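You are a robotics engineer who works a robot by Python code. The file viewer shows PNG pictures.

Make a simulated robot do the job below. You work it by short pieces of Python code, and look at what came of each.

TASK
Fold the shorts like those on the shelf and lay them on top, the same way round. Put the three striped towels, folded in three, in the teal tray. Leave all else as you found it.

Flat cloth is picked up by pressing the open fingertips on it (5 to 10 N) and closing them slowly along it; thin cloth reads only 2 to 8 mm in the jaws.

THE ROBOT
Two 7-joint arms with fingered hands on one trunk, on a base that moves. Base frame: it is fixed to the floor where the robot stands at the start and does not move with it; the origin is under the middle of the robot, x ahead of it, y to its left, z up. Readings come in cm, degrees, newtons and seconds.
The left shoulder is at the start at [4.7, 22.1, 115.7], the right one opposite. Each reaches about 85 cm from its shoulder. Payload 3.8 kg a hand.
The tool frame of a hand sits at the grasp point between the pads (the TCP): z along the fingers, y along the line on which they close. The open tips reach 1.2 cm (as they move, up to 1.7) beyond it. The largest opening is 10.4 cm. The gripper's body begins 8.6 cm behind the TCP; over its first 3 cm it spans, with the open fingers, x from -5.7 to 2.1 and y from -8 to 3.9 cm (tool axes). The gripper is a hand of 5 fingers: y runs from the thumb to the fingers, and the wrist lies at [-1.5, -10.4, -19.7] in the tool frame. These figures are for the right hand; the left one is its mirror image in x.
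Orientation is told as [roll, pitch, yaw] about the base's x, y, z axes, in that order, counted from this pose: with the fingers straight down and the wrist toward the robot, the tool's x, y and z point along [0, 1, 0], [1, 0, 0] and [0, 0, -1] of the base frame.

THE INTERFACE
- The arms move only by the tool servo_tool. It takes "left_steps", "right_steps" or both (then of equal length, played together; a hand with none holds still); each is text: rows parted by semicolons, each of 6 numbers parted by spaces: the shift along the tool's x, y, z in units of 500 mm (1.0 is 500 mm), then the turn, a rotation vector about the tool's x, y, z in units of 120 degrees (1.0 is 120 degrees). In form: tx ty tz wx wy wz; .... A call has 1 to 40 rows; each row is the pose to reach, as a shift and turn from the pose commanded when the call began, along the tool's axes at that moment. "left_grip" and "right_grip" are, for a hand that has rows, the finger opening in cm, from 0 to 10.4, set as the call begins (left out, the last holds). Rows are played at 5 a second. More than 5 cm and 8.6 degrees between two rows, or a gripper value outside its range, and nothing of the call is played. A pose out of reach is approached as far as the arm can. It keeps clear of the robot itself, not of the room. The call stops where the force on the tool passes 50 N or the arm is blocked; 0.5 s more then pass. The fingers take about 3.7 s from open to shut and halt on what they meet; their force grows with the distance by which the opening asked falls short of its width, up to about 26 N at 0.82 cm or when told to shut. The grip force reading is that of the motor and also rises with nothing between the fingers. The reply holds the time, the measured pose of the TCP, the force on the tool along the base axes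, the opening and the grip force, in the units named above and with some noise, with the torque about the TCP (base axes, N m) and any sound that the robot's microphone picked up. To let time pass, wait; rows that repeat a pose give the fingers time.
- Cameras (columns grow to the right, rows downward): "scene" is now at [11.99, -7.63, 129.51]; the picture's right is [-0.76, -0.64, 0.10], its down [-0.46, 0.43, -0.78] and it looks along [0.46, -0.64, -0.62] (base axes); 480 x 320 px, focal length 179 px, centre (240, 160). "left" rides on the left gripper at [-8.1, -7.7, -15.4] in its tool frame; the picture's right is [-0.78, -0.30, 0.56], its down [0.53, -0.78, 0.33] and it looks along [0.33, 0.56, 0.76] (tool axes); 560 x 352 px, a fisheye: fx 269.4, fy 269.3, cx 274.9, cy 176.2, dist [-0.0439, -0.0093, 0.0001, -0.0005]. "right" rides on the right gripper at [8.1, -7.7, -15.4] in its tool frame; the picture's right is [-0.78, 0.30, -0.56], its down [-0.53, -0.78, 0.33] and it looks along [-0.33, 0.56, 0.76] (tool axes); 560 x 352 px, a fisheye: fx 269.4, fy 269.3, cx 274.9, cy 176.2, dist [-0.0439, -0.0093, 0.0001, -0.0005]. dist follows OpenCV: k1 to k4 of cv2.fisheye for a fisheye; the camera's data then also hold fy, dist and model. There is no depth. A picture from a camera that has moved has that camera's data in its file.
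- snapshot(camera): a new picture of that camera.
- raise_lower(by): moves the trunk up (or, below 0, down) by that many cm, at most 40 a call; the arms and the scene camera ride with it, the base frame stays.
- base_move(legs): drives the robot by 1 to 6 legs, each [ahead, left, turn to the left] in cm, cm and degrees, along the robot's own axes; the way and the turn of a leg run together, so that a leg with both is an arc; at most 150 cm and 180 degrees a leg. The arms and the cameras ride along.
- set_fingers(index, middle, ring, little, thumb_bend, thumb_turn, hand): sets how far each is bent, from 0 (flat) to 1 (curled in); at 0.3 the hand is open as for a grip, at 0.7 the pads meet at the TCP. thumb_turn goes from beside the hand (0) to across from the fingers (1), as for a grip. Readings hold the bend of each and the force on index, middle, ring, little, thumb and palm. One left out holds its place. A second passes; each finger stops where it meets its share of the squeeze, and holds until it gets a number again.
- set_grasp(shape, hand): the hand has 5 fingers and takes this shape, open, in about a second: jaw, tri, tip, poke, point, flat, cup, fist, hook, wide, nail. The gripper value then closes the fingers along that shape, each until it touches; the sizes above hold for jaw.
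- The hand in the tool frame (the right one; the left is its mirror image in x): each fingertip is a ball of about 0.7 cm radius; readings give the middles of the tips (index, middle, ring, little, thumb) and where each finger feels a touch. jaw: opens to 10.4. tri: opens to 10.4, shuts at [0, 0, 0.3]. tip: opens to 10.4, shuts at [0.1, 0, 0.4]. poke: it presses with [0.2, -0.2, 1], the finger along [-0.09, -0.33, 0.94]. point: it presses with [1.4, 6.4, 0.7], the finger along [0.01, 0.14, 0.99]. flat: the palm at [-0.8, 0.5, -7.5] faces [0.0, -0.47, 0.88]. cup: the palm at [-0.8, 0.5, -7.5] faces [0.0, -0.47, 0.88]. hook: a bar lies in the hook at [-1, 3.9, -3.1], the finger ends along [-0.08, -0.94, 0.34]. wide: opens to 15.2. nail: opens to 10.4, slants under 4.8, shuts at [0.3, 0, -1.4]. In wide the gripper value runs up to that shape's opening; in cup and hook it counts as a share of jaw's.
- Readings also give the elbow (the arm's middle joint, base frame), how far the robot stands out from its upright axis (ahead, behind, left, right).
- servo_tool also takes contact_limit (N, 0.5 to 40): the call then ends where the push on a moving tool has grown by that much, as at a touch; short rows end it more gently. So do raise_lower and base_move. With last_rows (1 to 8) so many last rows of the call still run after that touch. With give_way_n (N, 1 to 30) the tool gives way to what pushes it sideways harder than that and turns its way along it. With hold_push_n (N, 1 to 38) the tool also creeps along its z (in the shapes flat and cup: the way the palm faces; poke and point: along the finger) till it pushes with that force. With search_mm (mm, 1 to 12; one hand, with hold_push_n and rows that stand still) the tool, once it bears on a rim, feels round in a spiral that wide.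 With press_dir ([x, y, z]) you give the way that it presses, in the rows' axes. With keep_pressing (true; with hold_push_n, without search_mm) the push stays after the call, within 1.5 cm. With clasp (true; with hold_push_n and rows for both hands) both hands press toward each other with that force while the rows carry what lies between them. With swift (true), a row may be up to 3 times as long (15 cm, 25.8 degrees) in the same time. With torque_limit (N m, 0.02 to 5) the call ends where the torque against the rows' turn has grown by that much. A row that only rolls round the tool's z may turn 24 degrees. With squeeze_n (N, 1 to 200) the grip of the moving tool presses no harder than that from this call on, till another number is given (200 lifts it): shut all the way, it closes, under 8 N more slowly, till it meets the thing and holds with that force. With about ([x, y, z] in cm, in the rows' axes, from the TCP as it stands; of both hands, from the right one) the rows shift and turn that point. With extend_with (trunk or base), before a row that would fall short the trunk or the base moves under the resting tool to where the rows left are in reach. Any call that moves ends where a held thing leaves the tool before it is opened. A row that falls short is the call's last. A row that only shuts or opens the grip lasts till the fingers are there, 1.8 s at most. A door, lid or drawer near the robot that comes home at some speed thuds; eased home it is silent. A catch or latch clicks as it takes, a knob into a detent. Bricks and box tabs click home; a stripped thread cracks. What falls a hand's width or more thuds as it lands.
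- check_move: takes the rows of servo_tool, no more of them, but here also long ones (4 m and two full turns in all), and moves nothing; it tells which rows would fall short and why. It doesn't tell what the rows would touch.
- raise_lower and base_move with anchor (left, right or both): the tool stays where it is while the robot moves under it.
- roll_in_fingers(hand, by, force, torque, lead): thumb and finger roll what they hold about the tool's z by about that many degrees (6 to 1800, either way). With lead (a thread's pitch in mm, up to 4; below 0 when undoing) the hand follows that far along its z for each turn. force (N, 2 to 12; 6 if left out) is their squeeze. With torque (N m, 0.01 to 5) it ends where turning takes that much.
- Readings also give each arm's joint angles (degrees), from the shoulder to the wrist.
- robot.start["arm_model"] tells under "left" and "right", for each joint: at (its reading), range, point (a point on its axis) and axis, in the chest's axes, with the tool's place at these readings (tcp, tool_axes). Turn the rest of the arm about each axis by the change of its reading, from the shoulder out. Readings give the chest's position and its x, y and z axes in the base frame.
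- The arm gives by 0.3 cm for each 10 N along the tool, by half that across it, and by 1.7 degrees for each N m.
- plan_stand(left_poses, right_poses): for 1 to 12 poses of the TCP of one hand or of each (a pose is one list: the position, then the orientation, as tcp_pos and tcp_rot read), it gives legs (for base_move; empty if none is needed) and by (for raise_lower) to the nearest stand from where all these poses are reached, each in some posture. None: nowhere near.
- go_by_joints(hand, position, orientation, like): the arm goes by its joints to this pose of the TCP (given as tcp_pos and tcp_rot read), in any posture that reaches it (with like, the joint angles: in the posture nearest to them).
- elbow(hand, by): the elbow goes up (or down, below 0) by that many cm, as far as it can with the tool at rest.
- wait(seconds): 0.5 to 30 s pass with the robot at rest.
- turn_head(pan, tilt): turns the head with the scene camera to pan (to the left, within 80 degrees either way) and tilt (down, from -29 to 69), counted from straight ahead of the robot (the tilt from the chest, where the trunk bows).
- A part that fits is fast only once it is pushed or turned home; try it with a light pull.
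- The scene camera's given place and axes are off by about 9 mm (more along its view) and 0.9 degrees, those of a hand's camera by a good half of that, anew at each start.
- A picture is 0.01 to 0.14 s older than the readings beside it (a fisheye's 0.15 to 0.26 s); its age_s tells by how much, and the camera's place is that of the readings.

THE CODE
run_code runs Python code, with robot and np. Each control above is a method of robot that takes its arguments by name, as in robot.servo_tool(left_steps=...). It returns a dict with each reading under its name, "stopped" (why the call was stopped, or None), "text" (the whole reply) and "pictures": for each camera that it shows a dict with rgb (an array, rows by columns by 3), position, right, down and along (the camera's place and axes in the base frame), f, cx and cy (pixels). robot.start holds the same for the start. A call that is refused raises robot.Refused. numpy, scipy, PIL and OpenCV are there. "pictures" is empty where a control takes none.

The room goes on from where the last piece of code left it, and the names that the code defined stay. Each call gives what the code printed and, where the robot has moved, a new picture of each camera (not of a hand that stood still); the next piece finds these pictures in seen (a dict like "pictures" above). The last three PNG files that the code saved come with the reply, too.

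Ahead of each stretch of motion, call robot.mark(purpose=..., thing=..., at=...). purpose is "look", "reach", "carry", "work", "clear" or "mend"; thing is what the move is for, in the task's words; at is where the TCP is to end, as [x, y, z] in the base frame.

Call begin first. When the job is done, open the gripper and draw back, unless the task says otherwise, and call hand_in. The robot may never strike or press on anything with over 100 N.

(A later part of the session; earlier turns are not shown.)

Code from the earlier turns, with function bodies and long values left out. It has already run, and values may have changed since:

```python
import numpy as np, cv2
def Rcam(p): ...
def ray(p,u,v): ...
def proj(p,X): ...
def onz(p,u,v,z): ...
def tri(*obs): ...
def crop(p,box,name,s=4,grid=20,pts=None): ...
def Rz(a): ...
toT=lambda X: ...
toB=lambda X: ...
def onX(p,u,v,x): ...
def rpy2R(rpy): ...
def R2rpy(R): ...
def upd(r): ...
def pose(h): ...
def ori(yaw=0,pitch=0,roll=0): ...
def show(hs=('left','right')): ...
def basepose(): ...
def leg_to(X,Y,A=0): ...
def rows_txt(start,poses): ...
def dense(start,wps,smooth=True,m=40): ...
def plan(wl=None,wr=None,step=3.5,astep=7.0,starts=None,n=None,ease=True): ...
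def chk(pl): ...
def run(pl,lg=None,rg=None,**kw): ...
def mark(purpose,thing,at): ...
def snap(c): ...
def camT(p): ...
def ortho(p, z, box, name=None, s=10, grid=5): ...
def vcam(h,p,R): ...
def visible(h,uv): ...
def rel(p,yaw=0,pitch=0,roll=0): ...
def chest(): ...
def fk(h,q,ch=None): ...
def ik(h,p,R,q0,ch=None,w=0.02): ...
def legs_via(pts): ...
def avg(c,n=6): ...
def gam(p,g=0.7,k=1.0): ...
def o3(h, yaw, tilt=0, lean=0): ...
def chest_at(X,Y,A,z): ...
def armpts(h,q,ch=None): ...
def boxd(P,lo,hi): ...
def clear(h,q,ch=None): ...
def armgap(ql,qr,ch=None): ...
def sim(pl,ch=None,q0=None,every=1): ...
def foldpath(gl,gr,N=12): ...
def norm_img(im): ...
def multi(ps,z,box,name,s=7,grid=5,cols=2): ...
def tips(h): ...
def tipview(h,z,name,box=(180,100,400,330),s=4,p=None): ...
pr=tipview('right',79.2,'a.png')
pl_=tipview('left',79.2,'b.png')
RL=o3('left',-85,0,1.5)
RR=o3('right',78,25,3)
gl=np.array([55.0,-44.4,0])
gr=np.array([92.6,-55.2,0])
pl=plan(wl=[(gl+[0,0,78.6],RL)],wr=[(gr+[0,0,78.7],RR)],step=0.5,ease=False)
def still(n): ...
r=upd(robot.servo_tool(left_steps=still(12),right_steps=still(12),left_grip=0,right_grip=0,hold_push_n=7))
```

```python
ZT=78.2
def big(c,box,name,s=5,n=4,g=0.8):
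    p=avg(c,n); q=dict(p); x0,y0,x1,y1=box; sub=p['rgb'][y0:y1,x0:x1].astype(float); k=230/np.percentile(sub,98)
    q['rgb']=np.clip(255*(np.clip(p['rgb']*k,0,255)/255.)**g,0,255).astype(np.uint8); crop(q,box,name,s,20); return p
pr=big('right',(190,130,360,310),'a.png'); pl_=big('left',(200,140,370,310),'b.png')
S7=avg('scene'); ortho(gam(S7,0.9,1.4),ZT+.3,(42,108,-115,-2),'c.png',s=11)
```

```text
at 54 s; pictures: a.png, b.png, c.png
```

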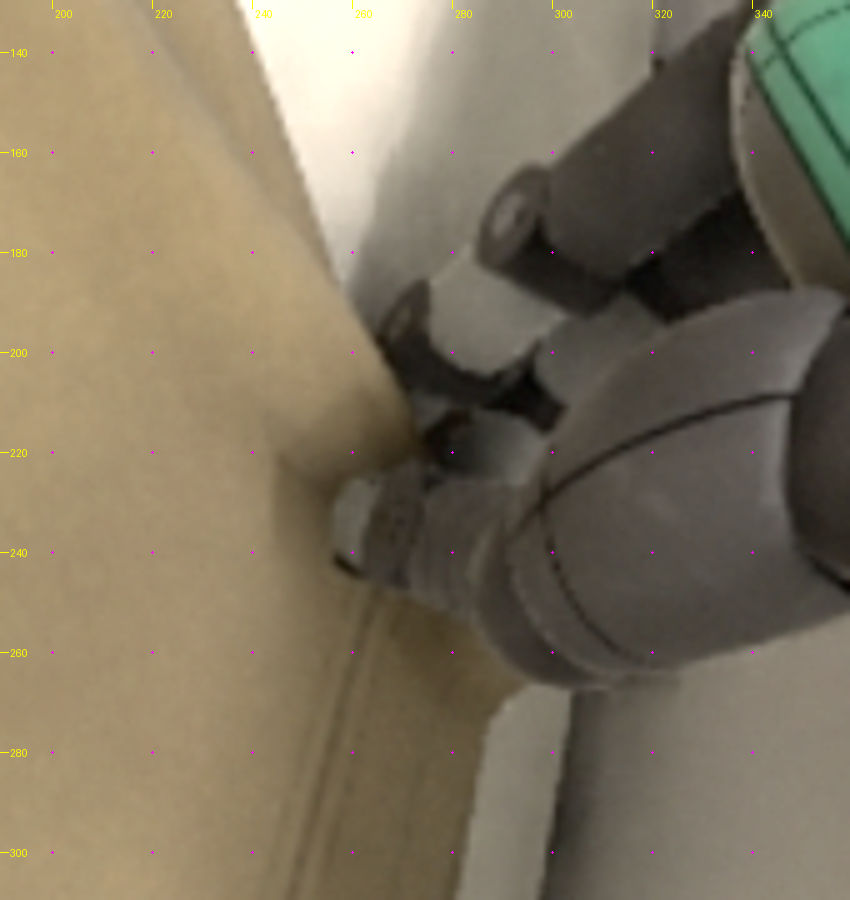

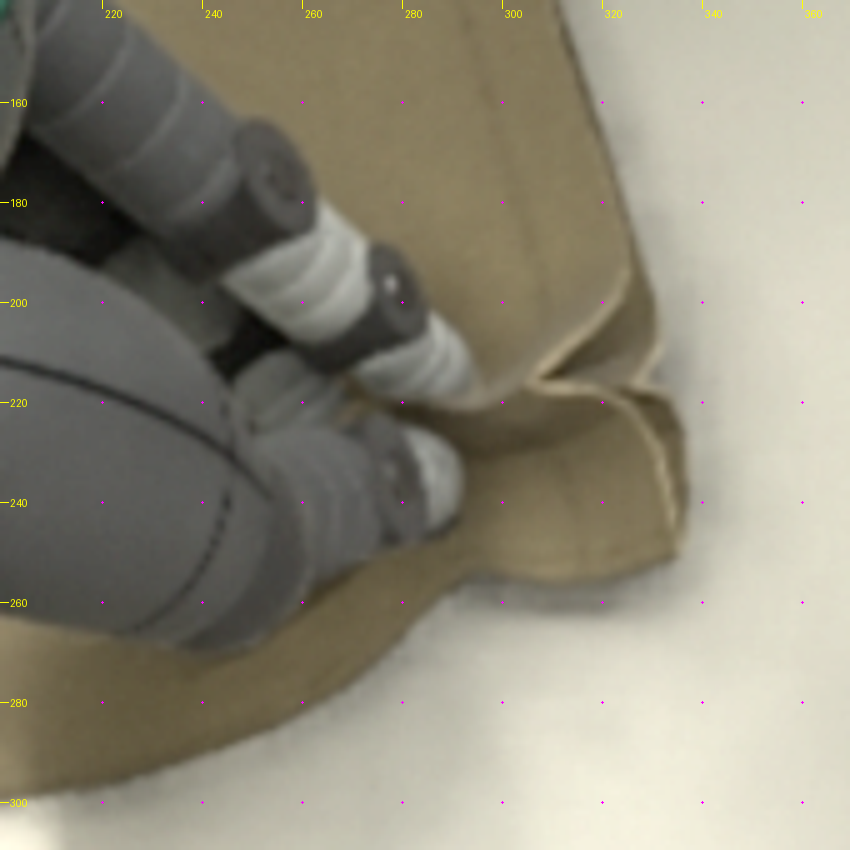

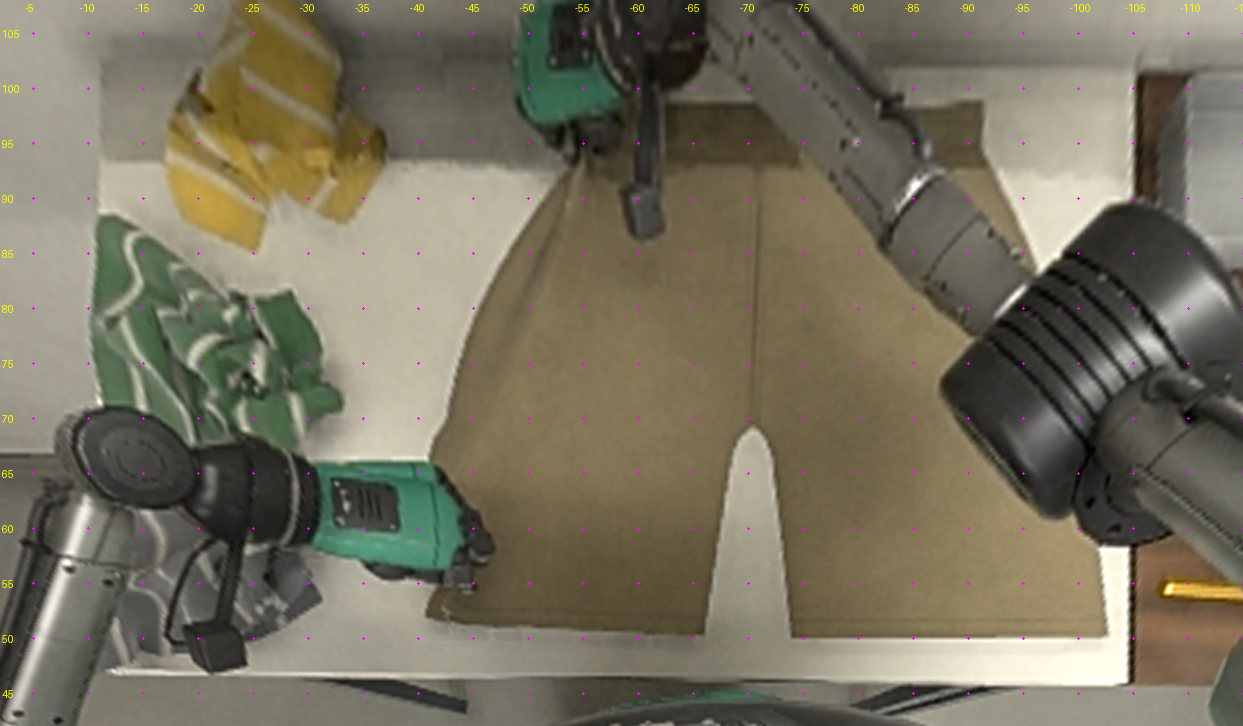

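```python
pL,_=pose('left'); pR,_=pose('right')
eL=np.array([54.8,-93.5,81.3]); eR=np.array([92.6,-82.8,81.8])
def arc(t):
    c=(1-np.cos(np.pi*t))/2*0.65+t*0.35; sn=np.sin(np.pi*t)
    a=pL+(eL-pL)*c+[0,0,15.5*sn]; b=pR+(eR-pR)*c+[0,0,8.5*sn]
    return (a,o3('left',-85-5*t,0,1.5+8*t)),(b,o3('right',78+17*t,25+6*sn,3+17*t))
def seg(t0,t1,n=8):
    A=[arc(t) for t in np.linspace(t0,t1,n+1)[1:]]; return [a for a,b in A],[b for a,b in A]
pl=plan(*seg(0,1,16),step=2.6); r=chk(pl); q=sim(pl,every=3)
```

```text
every row is in reach
left fingertips at the last pose, as now bent (base frame): [[20.6, -106.2, 80.8], [22.3, -107.0, 80.8], [23.8, -107.2, 81.1], [25.3, -107.5, 82.3], [21.8, -105.3, 80.6]]
right fingertips at the last pose, as now bent (base frame): [[60.5, -107.9, 80.9], [62.2, -108.6, 81.7], [63.2, -109.2, 82.5], [64.0, -109.7, 84.3], [60.9, -109.7, 80.9]]
0  | l [ 55 -45  80] e0.0 q[ -6  44 -14 120  73 -76 -66] el[ 24 -23 101] c[18.6  7.4 43.2] | r [ 93 -55  81] e0.0 q[ 51   4 -45  49  50 -41 -59] el[ 57 -83 104] c[12.7  7.1  7.7] gap 20.2
3  | l [ 55 -49  87] e0.0 q[ -1  43 -16 129  73 -81 -55] el[ 27 -24 100] c[14.9 13.7 43.2] | r [ 93 -58  84] e0.0 q[ 49  11 -43  61  54 -44 -62] el[ 56 -87 103] c[10.  10.5  7.9] gap 19.6
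6  | l [ 55 -55  92] e0.0 q[  9  36 -24 134  69 -87 -42] el[ 31 -26  98] c[13.1 18.  43.2] | r [ 93 -61  87] e0.0 q[ 47  18 -41  69  60 -47 -67] el[ 56 -91 103] c[ 8.  13.   8.1] gap 18.6
9  | l [ 55 -62  95] e0.0 q[ 18  26 -35 134  62 -91 -31] el[ 36 -31  96] c[12.4 15.2 43.2] | r [ 93 -65  89] e0.0 q[ 45  23 -37  73  68 -50 -75] el[ 55 -94 103] c[ 6.8 14.6  8.2] gap 17.8
12  | l [ 55 -70  96] e0.0 q[ 24  14 -45 129  53 -91 -24] el[ 39 -36  96] c[12.3 13.  43.2] | r [ 93 -69  89] e0.0 q[ 43  28 -33  74  77 -54 -84] el[ 54 -96 103] c[ 6.6 15.2  8.3] gap 15.1
15  | l [ 55 -77  95] e0.0 q[ 27   4 -54 119  45 -87 -22] el[ 41 -41  96] c[12.3 12.4 43.2] | r [ 93 -74  89] e0.0 q[ 42  31 -28  70  86 -58 -95] el[ 54 -98 103] c[ 7.4 14.8  8.3] gap 10.3
18  | l [ 55 -85  92] e0.0 q[ 27  -4 -61 107  40 -79 -23] el[ 41 -46  96] c[12.9 12.6 43.2] | r [ 93 -78  87] e0.0 q[  42   31  -25   62   92  -65 -106] el[ 54 -98 104] c[ 9.3 13.2  8.2] gap 5.5
21  | l [ 55 -90  87] e0.0 q[ 26 -11 -65  92  37 -69 -27] el[ 41 -49  96] c[15.1 13.1 43.2] | r [ 93 -81  85] e0.0 q[  46   29  -23   47   97  -72 -117] el[ 55 -97 105] c[12.1 10.5  8.1] gap 2.4
24  | l [ 55 -94  81] e0.0 q[ 25 -15 -67  78  38 -58 -33] el[ 40 -51  97] c[18.7  7.8 43.2] | r [ 93 -83  82] e0.0 q[  61   22  -25   13   97  -80 -136] el[ 60 -93 109] c[8.4 7.4 8. ] gap 6.2
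at 54 s; pictures: scene
```

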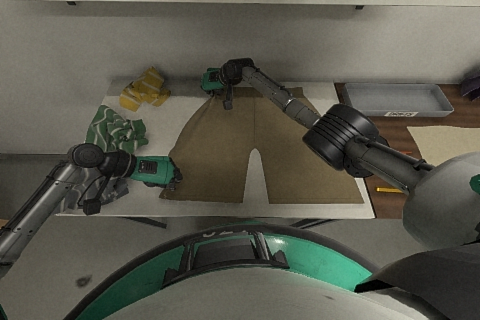

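```python
def arc(t):
    c=(1-np.cos(np.pi*t))/2*0.65+t*0.35; sn=np.sin(np.pi*t)
    a=pL+(eL-pL)*c+[0,0,15.5*sn]; b=pR+(eR-pR)*c+[0,0,8.5*sn]
    return (a,o3('left',-85-3*t,0,1.5+12*t)),(b,o3('right',78+10*t,25+6*np.sin(np.pi*t/2),3+12*t))
pl=plan(*seg(0,0.6,10),step=2.4)
mark('work','the shorts',arc(0.6)[1][0])
r=run(pl); show()
```

```text
t 57.5 stopped None
left [ 54.85 -75.59  95.08] [ -0.2  -8.8 -86.8] F [ 0.69  0.77 -0.4 ] open 0.0 gf 26.4 ff [0.0, 0.0, 0.0, 0.0, 0.0, 0.0] elb [ 41.42 -37.67  96.31] q [28.8, 11.3, -54.6, 123.4, 49.9, -82.0, -19.3]
right [ 92.8  -72.79  88.77] [-30.1  -8.9  89.3] F [-0.54  0.34 -0.4 ] open 0.0 gf 26.4 ff [0.1, 0.0, 0.0, 0.0, 0.0, 0.1] elb [ 53.47 -97.82 102.9 ] q [41.1, 31.0, -30.8, 75.4, 76.2, -54.0, -81.9]
at 58 s; pictures: scene, right, left
```

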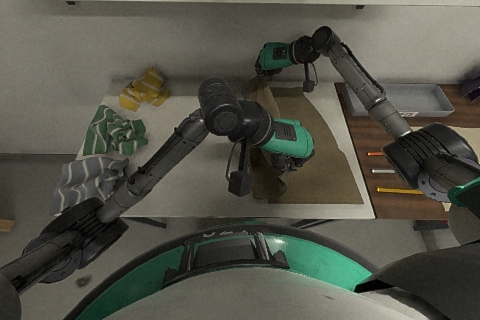

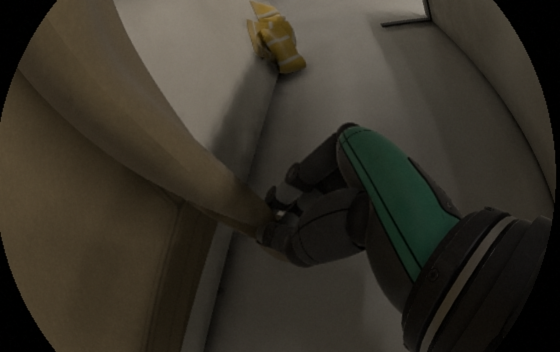

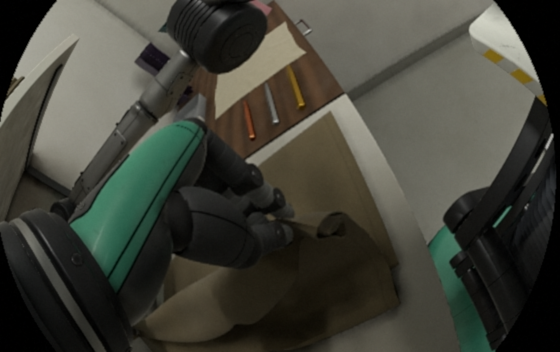

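```python
pl_=big('left',(120,90,420,352),'b.png',4); pr=big('right',(0,0,330,352),'a.png',3)
S8=avg('scene'); ortho(gam(S8,0.9,1.5),ZT+.3,(42,108,-115,-45),'c.png',s=13)
pl=plan(*seg(0.6,1,8),step=2.0); r=chk(pl); q=sim(pl,every=3)
```

```text
every row is in reach
left fingertips at the last pose, as now bent (base frame): [[20.6, -106.4, 81.0], [22.4, -106.9, 81.0], [24.0, -107.1, 81.3], [25.5, -107.3, 82.5], [21.6, -105.4, 80.7]]
right fingertips at the last pose, as now bent (base frame): [[60.5, -107.8, 81.3], [62.1, -108.6, 82.2], [62.8, -109.3, 83.2], [63.4, -109.7, 85.1], [60.6, -109.6, 81.4]]
0  | l [ 55 -77  95] e0.0 q[ 29  10 -56 122  49 -81 -19] el[ 42 -38  96] c[12.7 12.8 43.3] | r [ 93 -73  89] e0.0 q[ 41  31 -30  75  77 -54 -83] el[ 53 -98 103] c[ 6.7 14.8  8.1] gap 11.0
3  | l [ 55 -82  93] e0.0 q[ 29   3 -61 113  44 -77 -19] el[ 42 -42  96] c[13.1 12.6 43.3] | r [ 93 -76  88] e0.0 q[ 39  34 -27  74  82 -56 -90] el[ 52 -99 103] c[ 7.7 14.1  8.3] gap 7.7
6  | l [ 55 -87  90] e0.0 q[ 29  -3 -65 103  40 -69 -21] el[ 42 -45  96] c[14.4 12.6 43.3] | r [ 93 -79  86] e0.0 q[ 37  34 -25  69  88 -58 -99] el[  52 -100  103] c[ 9.7 12.3  8.3] gap 4.9
9  | l [ 55 -91  86] e0.0 q[ 27  -8 -68  91  39 -61 -25] el[ 41 -48  96] c[16.8 12.  43.4] | r [ 93 -82  84] e0.0 q[  37   33  -22   63   92  -60 -109] el[  52 -100  103] c[12.3  9.9  8.3] gap 3.1
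12  | l [ 55 -94  81] e0.0 q[ 26 -11 -70  81  40 -53 -31] el[ 41 -50  96] c[19.9  7.6 43.3] | r [ 93 -83  82] e0.0 q[  38   32  -21   55   95  -62 -117] el[ 53 -99 102] c[15.   7.5  8.4] gap 4.0
at 58 s; pictures: scene, b.png, a.png, c.png
```

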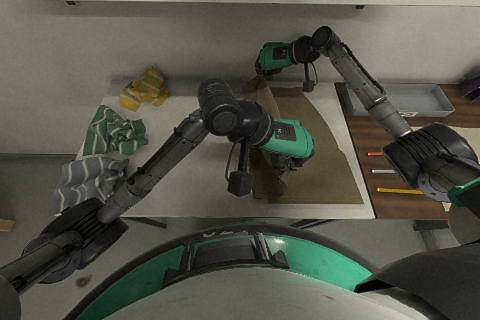

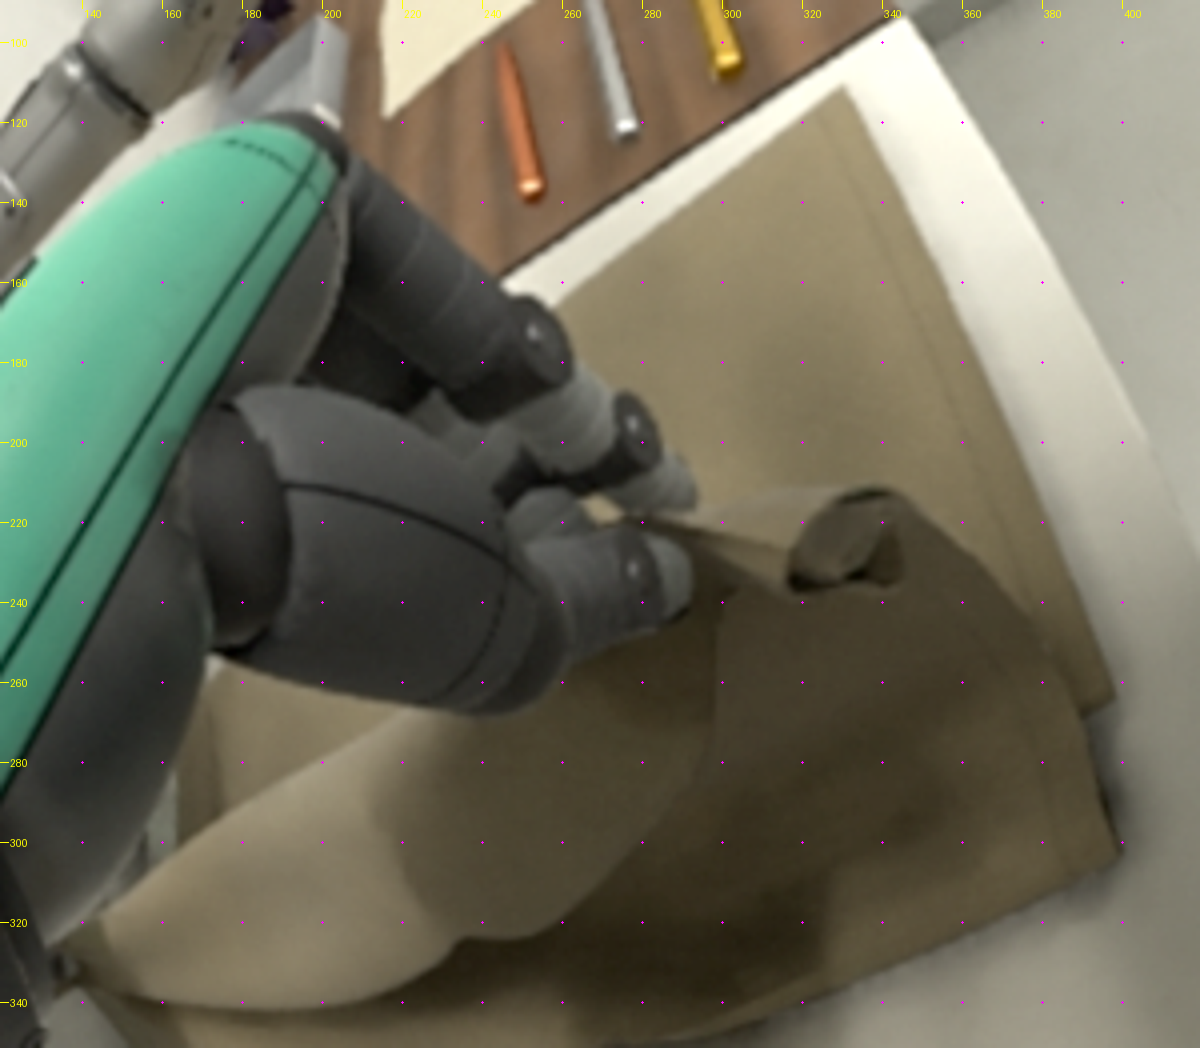

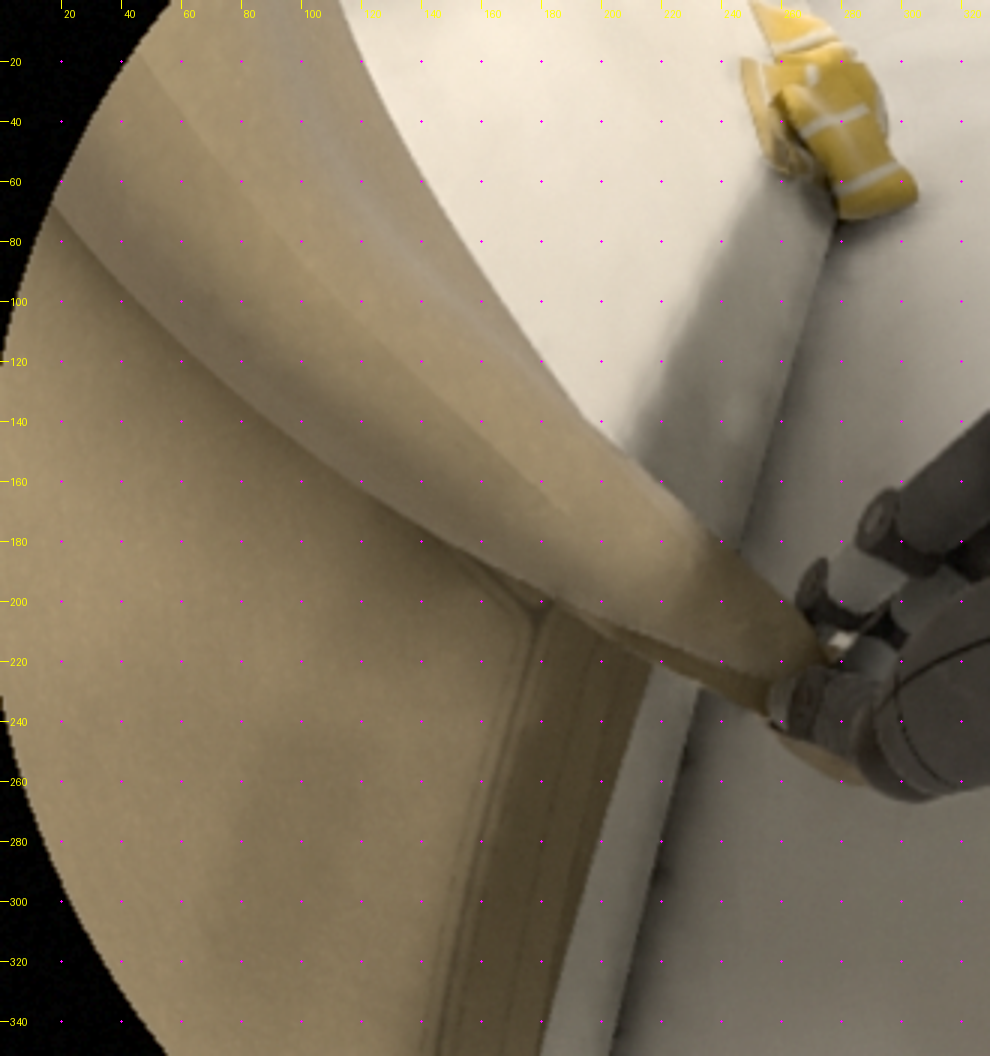

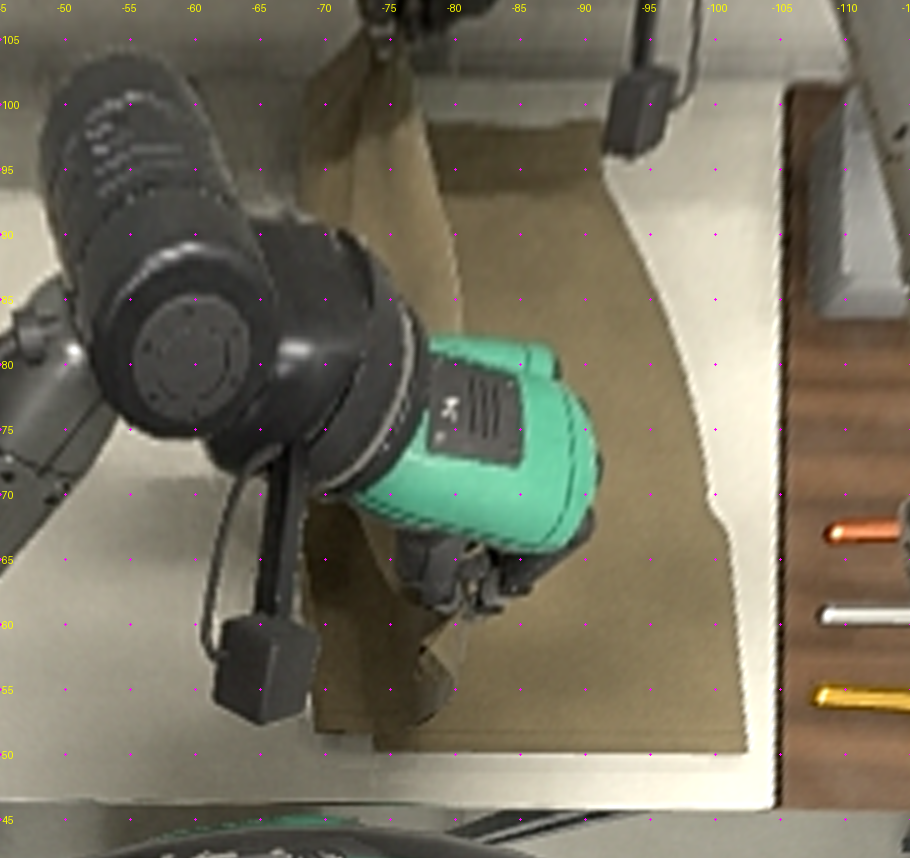

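```python
mark('work','the shorts',eR)
r=run(pl); show()
S9=avg('scene'); ortho(gam(S9,0.9,1.5),ZT+.6,(42,108,-115,-45),'c.png',s=13)
```

```text
t 61.3 stopped None
left [ 54.76 -93.49  81.35] [ -0.1 -13.6 -88.2] F [ 1.13  1.02 -0.1 ] open 0.0 gf 26.4 ff [0.0, 0.0, 0.0, 0.1, 0.0, 0.1] elb [ 48.14 -46.79 100.8 ] q [46.0, -7.2, -88.8, 80.6, 52.2, -39.3, -13.3]
right [ 92.61 -82.8   81.88] [-31.8 -12.5  95.8] F [-0.44  0.06 -0.3 ] open 0.0 gf 26.3 ff [0.0, 0.0, 0.1, 0.0, 0.0, 0.0] elb [ 52.52 -98.78 102.61] q [38.2, 31.8, -21.5, 55.0, 94.7, -62.2, -116.5]
at 61 s; pictures: scene, right, left, c.png
```

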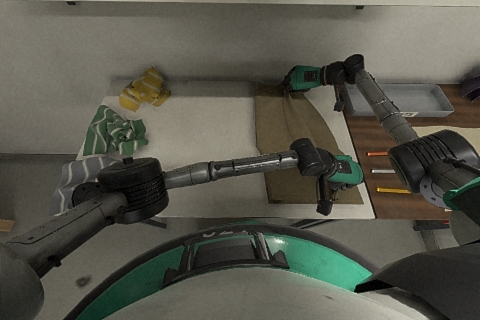

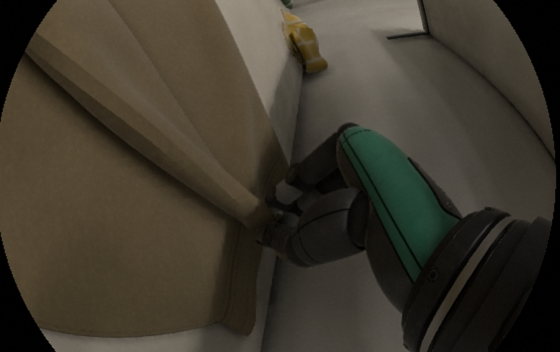

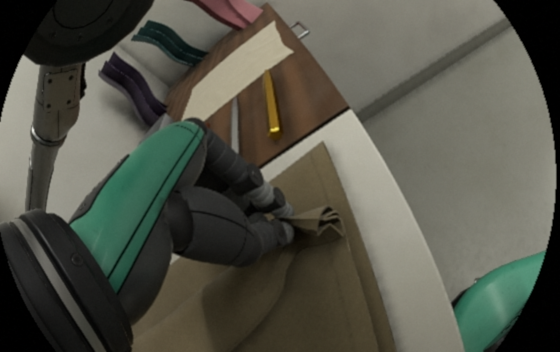

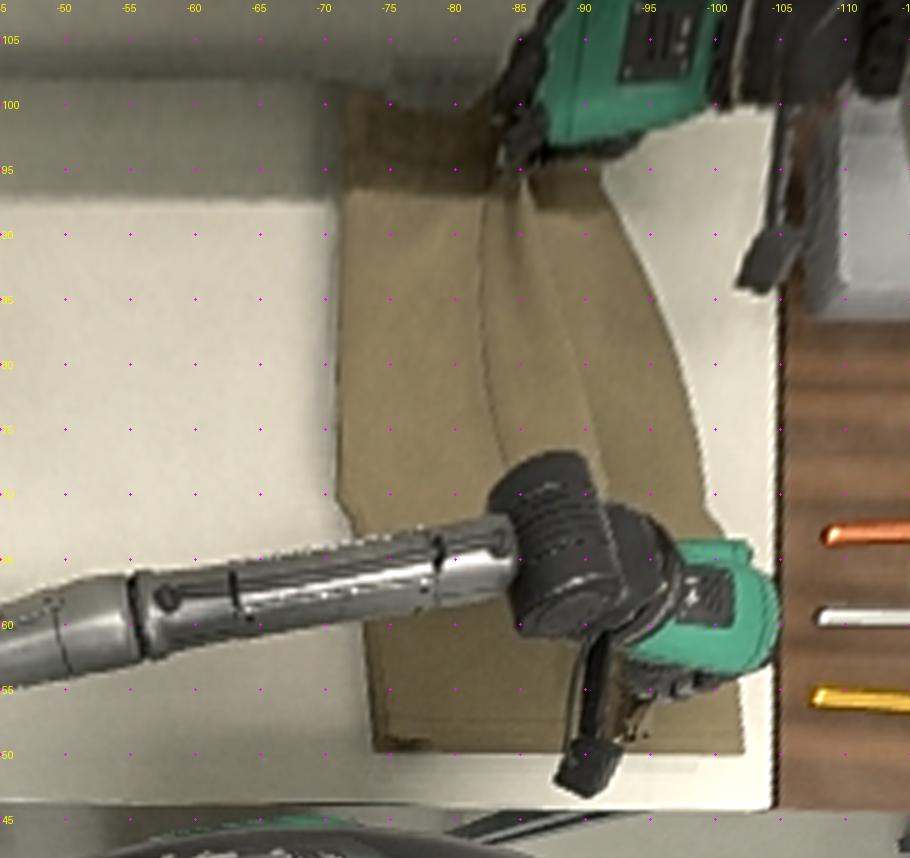

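```python
pL,RL=pose('left'); pR,RR=pose('right')
mark('clear','the shorts',[86,-92,89])
r=upd(robot.servo_tool(left_steps=still(5),right_steps=still(5),left_grip=4.5,right_grip=4.5))
pl=plan(wl=[(pL+[0,0,5],RL),([54,-72,92],o3('left',-75,0,10))],wr=[(pR+[0,-1.5,4],RR),([84,-98,88],o3('right',75,25,10))],step=3.5)
r=run(pl); show()
S9=avg('scene'); ortho(gam(S9,0.9,1.5),ZT+.6,(42,108,-115,-45),'c.png',s=13)
```

```text
t 66.0 stopped None
left [ 53.95 -72.    91.95] [  0.   -9.9 -74.9] F [-0.19  0.25  0.2 ] open 4.45 gf 0.0 ff [0.0, 0.1, 0.0, 0.0, 0.0, 0.1] elb [ 45.11 -26.55 104.41] q [49.6, 33.8, -78.3, 131.8, 46.3, -55.7, 8.7]
right [ 83.99 -98.02  88.01] [-25.3  -9.4  79.2] F [-0.07  0.19  0.  ] open 4.56 gf 0.1 ff [0.0, 0.1, 0.0, 0.1, 0.0, 0.0] elb [  41.66 -110.53  106.81] q [8.6, 58.1, -3.8, 85.3, 102.2, -57.2, -94.1]
at 66 s; pictures: scene, right, left, c.png
```

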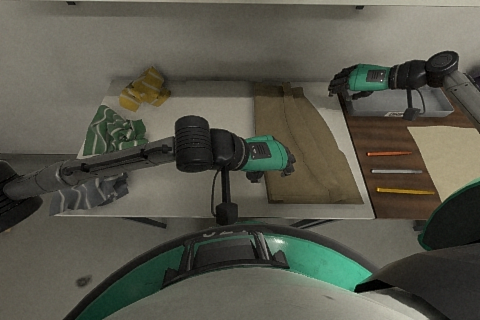

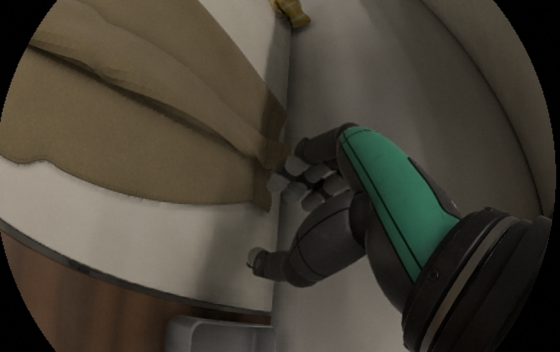

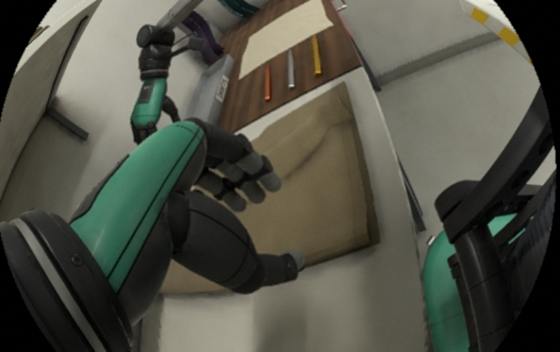

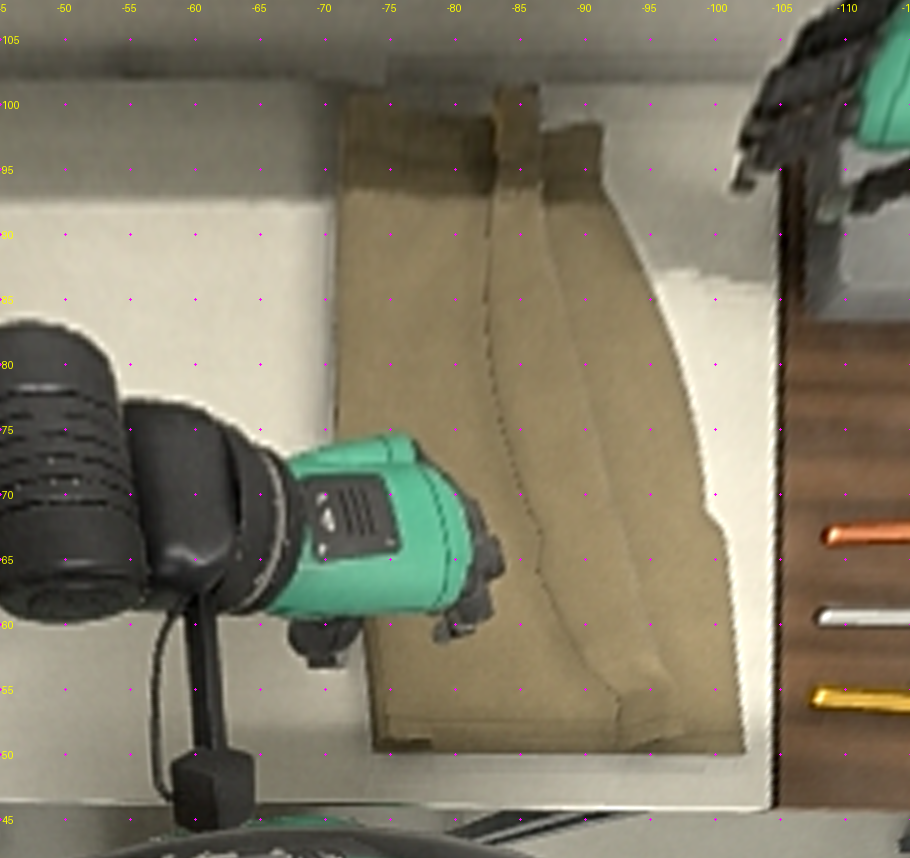

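```python
pl_=big('left',(220,60,420,300),'b.png',5,n=6); pr=big('right',(0,0,320,240),'a.png',4,n=6)
multi([pr,pl_],ZT+1.2,(44,105,-108,-64),'c.png',s=14)
```

```text
at 66 s; pictures: a.png, _t.png, c.png
```

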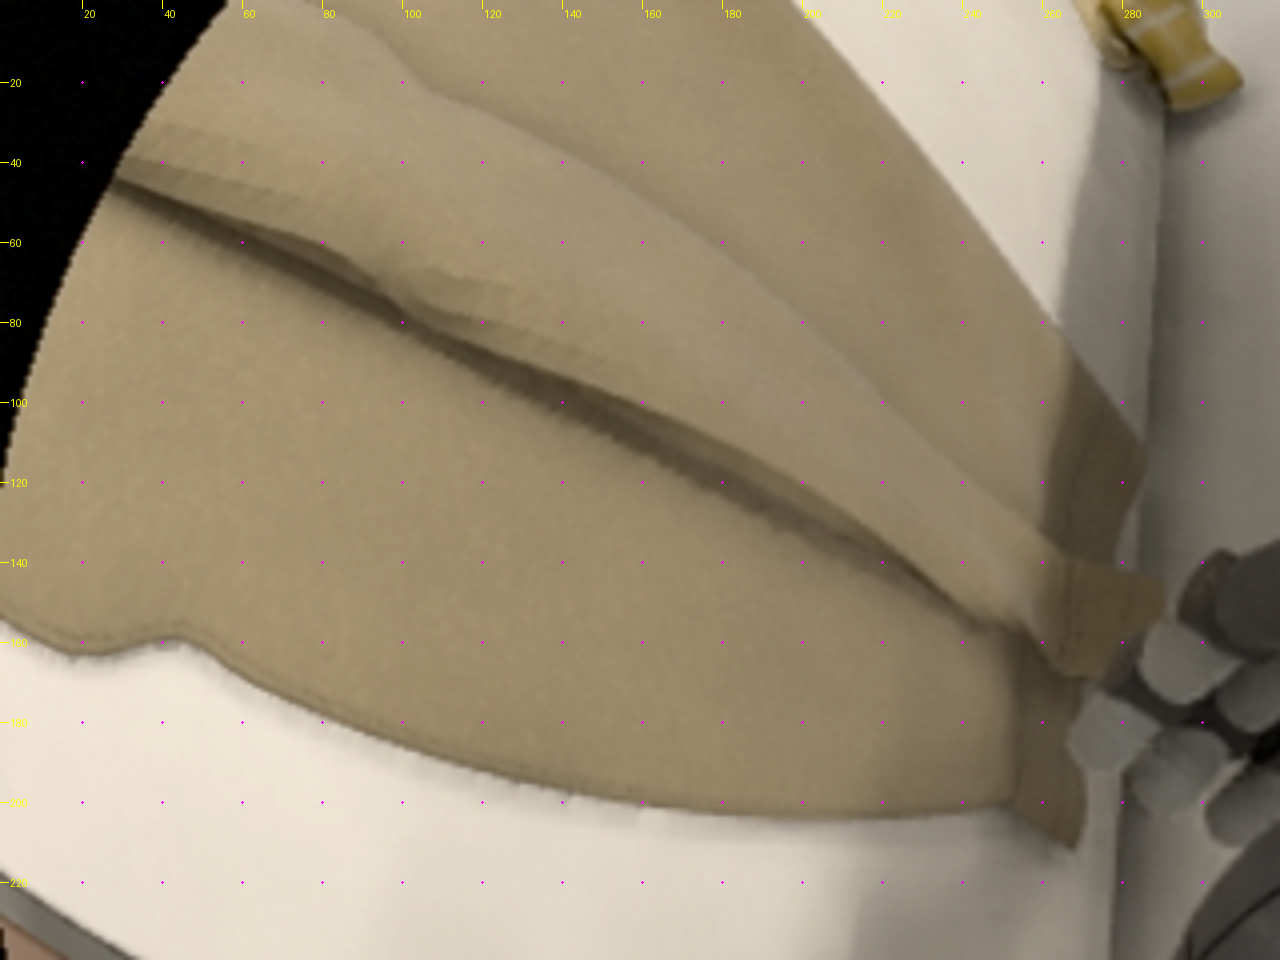

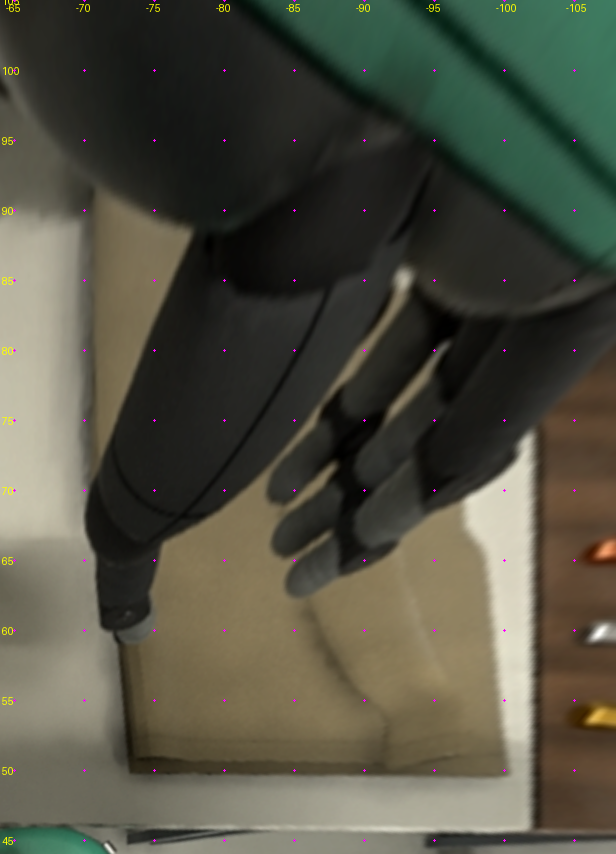

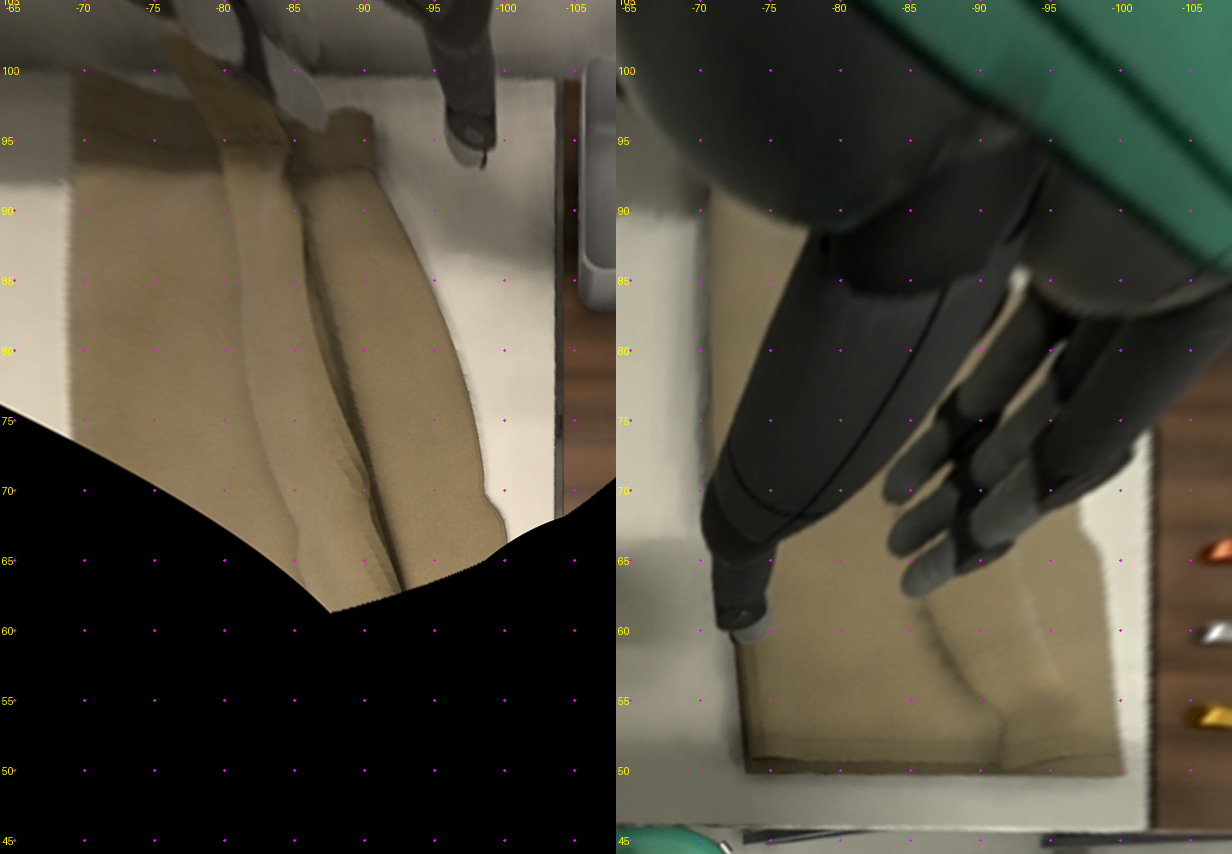

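```python
RS=o3('right',90,-3,-20); tipR=np.array([-1.1,5.9,0.4])
RA=o3('left',-88,0,25)
sR=np.array([73.5,-80.3,82.5])-RS@tipR; aL=np.array([73.3,-73.0,82.5])
pl=plan(wl=[([66,-70,87],o3('left',-84,0,20)),(aL,RA)],wr=[(sR+[2,-3,3],o3('right',88,3,-14)),(sR,RS)],step=3.5); r=chk(pl); q=sim(pl,every=2)
pl2=plan(wr=[(sR+[0,-20,-3],RS)],starts={'right':(sR,RS)}); q=sim(pl2,q0=q,every=3)
```

```text
every row is in reach
left fingertips at the last pose, as now bent (base frame): [[44.1, -95.5, 83.4], [45.7, -96.0, 83.4], [47.3, -96.3, 83.8], [48.9, -96.5, 85.0], [46.3, -90.4, 80.9]]
right fingertips at the last pose, as now bent (base frame): [[40.9, -101.9, 83.5], [42.5, -102.5, 83.4], [44.1, -102.9, 83.7], [45.8, -102.8, 84.7], [39.7, -107.5, 85.7]]
0  | l [ 55 -72  91] e0.0 q[ 50  35 -78 129  49 -53   5] el[ 45 -26 105] c[16.5 17.9 43.8] | r [ 83 -97  88] e0.0 q[  9  60  -6  88 100 -58 -90] el[  42 -111  107] c[ 5.9 14.5 17.3] gap 21.7
2  | l [ 60 -71  90] e0.0 q[ 51  36 -77 119  64 -43 -13] el[ 45 -26 105] c[12.9 15.7 39. ] | r [ 79 -94  88] e0.0 q[ 14  63 -14  97  90 -63 -73] el[  43 -111  109] c[ 3.  15.1 20.5] gap 20.8
4  | l [ 64 -70  88] e0.0 q[ 50  33 -74 106  83 -40 -37] el[ 46 -27 105] c[11.2 13.5 34.1] | r [ 76 -90  88] e0.0 q[ 22  61 -23 103  81 -75 -60] el[  45 -110  108] c[ 1.2 15.3 23.3] gap 13.7
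6  | l [ 69 -71  85] e0.0 q[ 48  24 -70  88  96 -44 -58] el[ 47 -31 103] c[12.7 10.4 28.9] | r [ 74 -87  87] e0.0 q[ 28  56 -30 103  75 -83 -54] el[  47 -108  107] c[ 2.  13.7 24.4] gap 7.4
8  | l [ 73 -73  82] e0.0 q[ 48  14 -66  70 104 -49 -74] el[ 48 -36 102] c[15.7  7.8 24.9] | r [ 73 -86  85] e0.0 q[ 30  52 -34 102  72 -87 -51] el[  48 -107  106] c[ 3.4 12.  24.2] gap 3.7
0  | r [ 73 -87  85] e0.0 q[ 29  54 -33 101  73 -86 -54] el[  47 -108  106] c[ 3.7 11.7 24.2] gap 5.3
3  | r [ 73 -97  83] e0.0 q[ 21  64 -27  95  81 -81 -68] el[  44 -111  109] c[ 5.2 10.2 24.2] gap 14.8
6  | r [  73 -106   82] e0.0 q[ 18  68 -24  84  87 -79 -82] el[  43 -112  111] c[ 6.4  9.  24.2] gap 22.8
at 66 s; pictures: scene
```

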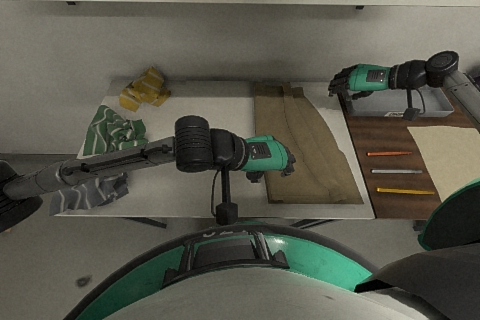

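```python
RS=o3('right',90,0,-15)
sR=np.array([73.5,-80.5,81.8])-RS@tipR; aL=np.array([73.3,-73.0,81.8])
pl=plan(wl=[([66,-70,86],o3('left',-84,0,20)),(aL,RA)],wr=[([77,-91,85],o3('right',86,12,-4)),(sR,RS)],step=3.0); q=sim(pl,every=2)
mark('mend','the shorts',sR)
r=run(pl,lg=0.3,rg=10.4); show(); print(tips('left'),tips('right'))
def down_dir(h): return [float(v) for v in pose(h)[1].T@np.array([0,0,-1.])]
p,R=pose('left')
r=run(plan(wl=[(p-[0,0,3.2],R)],step=0.4,ease=False),contact_limit=3); show(['left']); print(tips('left'))
r=upd(robot.servo_tool(left_steps=still(3),hold_push_n=6,press_dir=down_dir('left'),keep_pressing=True)); show(['left']); print(tips('left'))
```

```text
0  | l [ 55 -72  91] e0.0 q[ 50  35 -78 129  49 -52   5] el[ 45 -26 105] c[16.4 17.8 43.8] | r [ 83 -97  88] e0.0 q[  8  59  -5  87 101 -57 -92] el[  42 -111  107] c[ 6.5 14.1 17.1] gap 21.9
2  | l [ 60 -71  89] e0.0 q[ 51  35 -78 117  66 -42 -15] el[ 45 -26 105] c[13.  15.  38.6] | r [ 80 -94  86] e0.0 q[  9  61 -10  93  95 -59 -82] el[  42 -111  108] c[ 5.8 13.3 19.7] gap 21.9
4  | l [ 65 -70  86] e0.0 q[ 49  32 -74 103  86 -40 -42] el[ 45 -27 104] c[12.  12.2 33.4] | r [ 77 -91  85] e0.0 q[ 12  61 -17  98  88 -63 -73] el[  43 -111  108] c[ 5.5 12.4 22.3] gap 15.9
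6  | l [ 70 -72  84] e0.0 q[ 47  23 -69  85  98 -44 -62] el[ 47 -31 102] c[13.8  9.3 28.5] | r [ 75 -88  84] e0.0 q[ 19  59 -24 102  80 -72 -63] el[  44 -110  107] c[ 5.  11.6 24.4] gap 8.7
8  | l [ 73 -73  82] e0.0 q[ 48  14 -66  69 104 -49 -75] el[ 48 -36 102] c[16.4  7.1 24.9] | r [ 72 -86  84] e0.0 q[ 24  55 -30 103  75 -79 -56] el[  46 -108  106] c[ 5.  10.9 25.6] gap 4.3
t 68.3 stopped None
left [ 73.31 -73.1   81.84] [ -0.1 -25.3 -88. ] F [ 0.57  0.2  -0.1 ] open 0.37 gf 0.1 ff [0.0, 0.0, 0.0, 0.0, 0.0, 0.0] elb [ 48.64 -35.59 102.3 ] q [48.8, 13.9, -67.8, 68.4, 106.9, -47.9, -76.0]
right [ 72.43 -86.1   83.6 ] [ 0.  15.1 90.3] F [ 0.03 -0.09 -0.1 ] open 9.74 gf 0.1 ff [0.0, 0.1, 0.1, 0.1, 0.0, 0.0] elb [  45.93 -108.24  106.09] q [24.5, 54.9, -30.9, 103.0, 74.9, -79.1, -55.8]
[[ 72.72 -74.08  81.79]
 [ 74.47 -74.04  81.88]
 [ 76.04 -73.83  82.22]
 [ 77.65 -73.41  83.44]
 [ 73.28 -72.41  81.17]] [[ 71.79 -80.68  81.84]
 [ 73.55 -80.56  81.67]
 [ 75.11 -80.34  81.99]
 [ 76.73 -80.05  83.98]
 [ 72.49 -91.86  84.99]]
t 70.6 stopped stopped in row 8 (left hand): the force on the tool changed by as much as was asked; the commanded pose now lies on the row's line, as far along as the tool got
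left [ 73.31 -73.04  79.59] [  0.  -25.2 -88. ] F [ 0.66 -0.09  2.3 ] open 0.36 gf 0.0 ff [0.0, 0.0, 0.0, 0.1, 0.1, 0.0] elb [ 48.6  -36.46 101.9 ] q [48.0, 12.4, -68.6, 64.1, 109.1, -47.5, -80.6]
[[ 72.72 -74.01  79.54]
 [ 74.47 -73.98  79.63]
 [ 76.04 -73.77  79.98]
 [ 77.65 -73.35  81.2 ]
 [ 73.27 -72.38  78.9 ]]
t 71.8 stopped None
left [ 73.35 -73.02  79.55] [  0.1 -25.2 -88. ] F [0.44 0.57 5.  ] open 0.41 gf 0.1 ff [0.1, 0.1, 0.0, 0.0, 0.0, 0.0] elb [ 48.51 -36.48 101.89] q [48.0, 12.3, -68.5, 63.8, 109.1, -47.5, -80.7]
[[ 72.75 -73.99  79.5 ]
 [ 74.5  -73.95  79.59]
 [ 76.08 -73.74  79.94]
 [ 77.68 -73.32  81.17]
 [ 73.31 -72.36  78.86]]
at 72 s; pictures: scene, right, left
```

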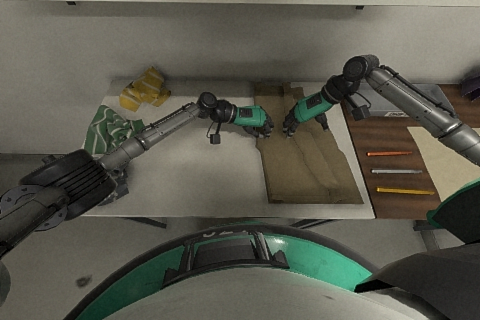

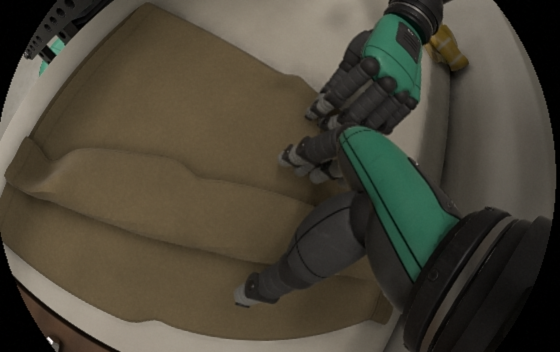

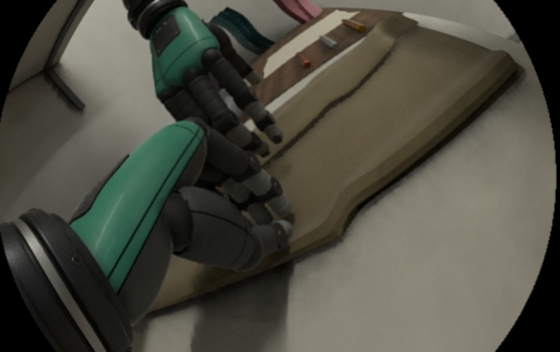

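```python
p,R=pose('right')
mark('mend','the shorts',p+[0,-19.5,-2.5])
r=run(plan(wr=[(p-[0,0,3.2],R)],step=0.3,ease=False),contact_limit=1.5); show(['right']); print(tips('right'))
p,R=pose('right')
pl=plan(wr=[(p+[0,-19.5,0.1],R)],step=0.9,ease=False)
r=run(pl,hold_push_n=1.5,press_dir=down_dir('right')); show(); print(tips('right'))
S9=avg('scene'); ortho(gam(S9,0.9,1.5),ZT+.6,(42,108,-115,-45),'c.png',s=13)
```

```text
t 74.9 stopped stopped in row 10 (right hand): the force on the tool changed by as much as was asked; the commanded pose now lies on the row's line, as far along as the tool got
right [ 72.38 -86.09  81.23] [-0.1 14.9 90.2] F [-0.28 -0.1   1.2 ] open 9.74 gf 0.0 ff [0.0, 0.1, 0.1, 0.1, 0.1, 0.0] elb [  45.72 -107.88  105.3 ] q [23.2, 53.6, -32.0, 100.5, 73.5, -76.5, -57.8]
[[ 71.75 -80.65  79.48]
 [ 73.51 -80.54  79.32]
 [ 75.07 -80.32  79.64]
 [ 76.69 -80.04  81.64]
 [ 72.43 -91.85  82.6 ]]
t 80.0 stopped None
left [ 73.37 -73.07  79.6 ] [  0.1 -25.2 -88. ] F [0.66 0.54 5.4 ] open 0.37 gf 0.0 ff [0.1, 0.0, 0.0, 0.1, 0.1, 0.0] elb [ 48.54 -36.57 101.92] q [48.0, 12.2, -68.4, 63.8, 109.0, -47.5, -80.6]
right [  72.39 -105.67   80.89] [ 0.  15.1 90.2] F [-0.44 -0.26  0.  ] open 9.74 gf 0.0 ff [0.0, 0.0, 0.1, 0.0, 0.0, 0.0] elb [  42.16 -112.62  111.01] q [11.9, 68.7, -19.8, 83.5, 92.2, -74.8, -87.0]
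[[  71.76 -100.24   79.13]
 [  73.52 -100.13   78.96]
 [  75.08  -99.91   79.28]
 [  76.7   -99.63   81.27]
 [  72.44 -111.43   82.28]]
at 81 s; pictures: scene, right, c.png
```

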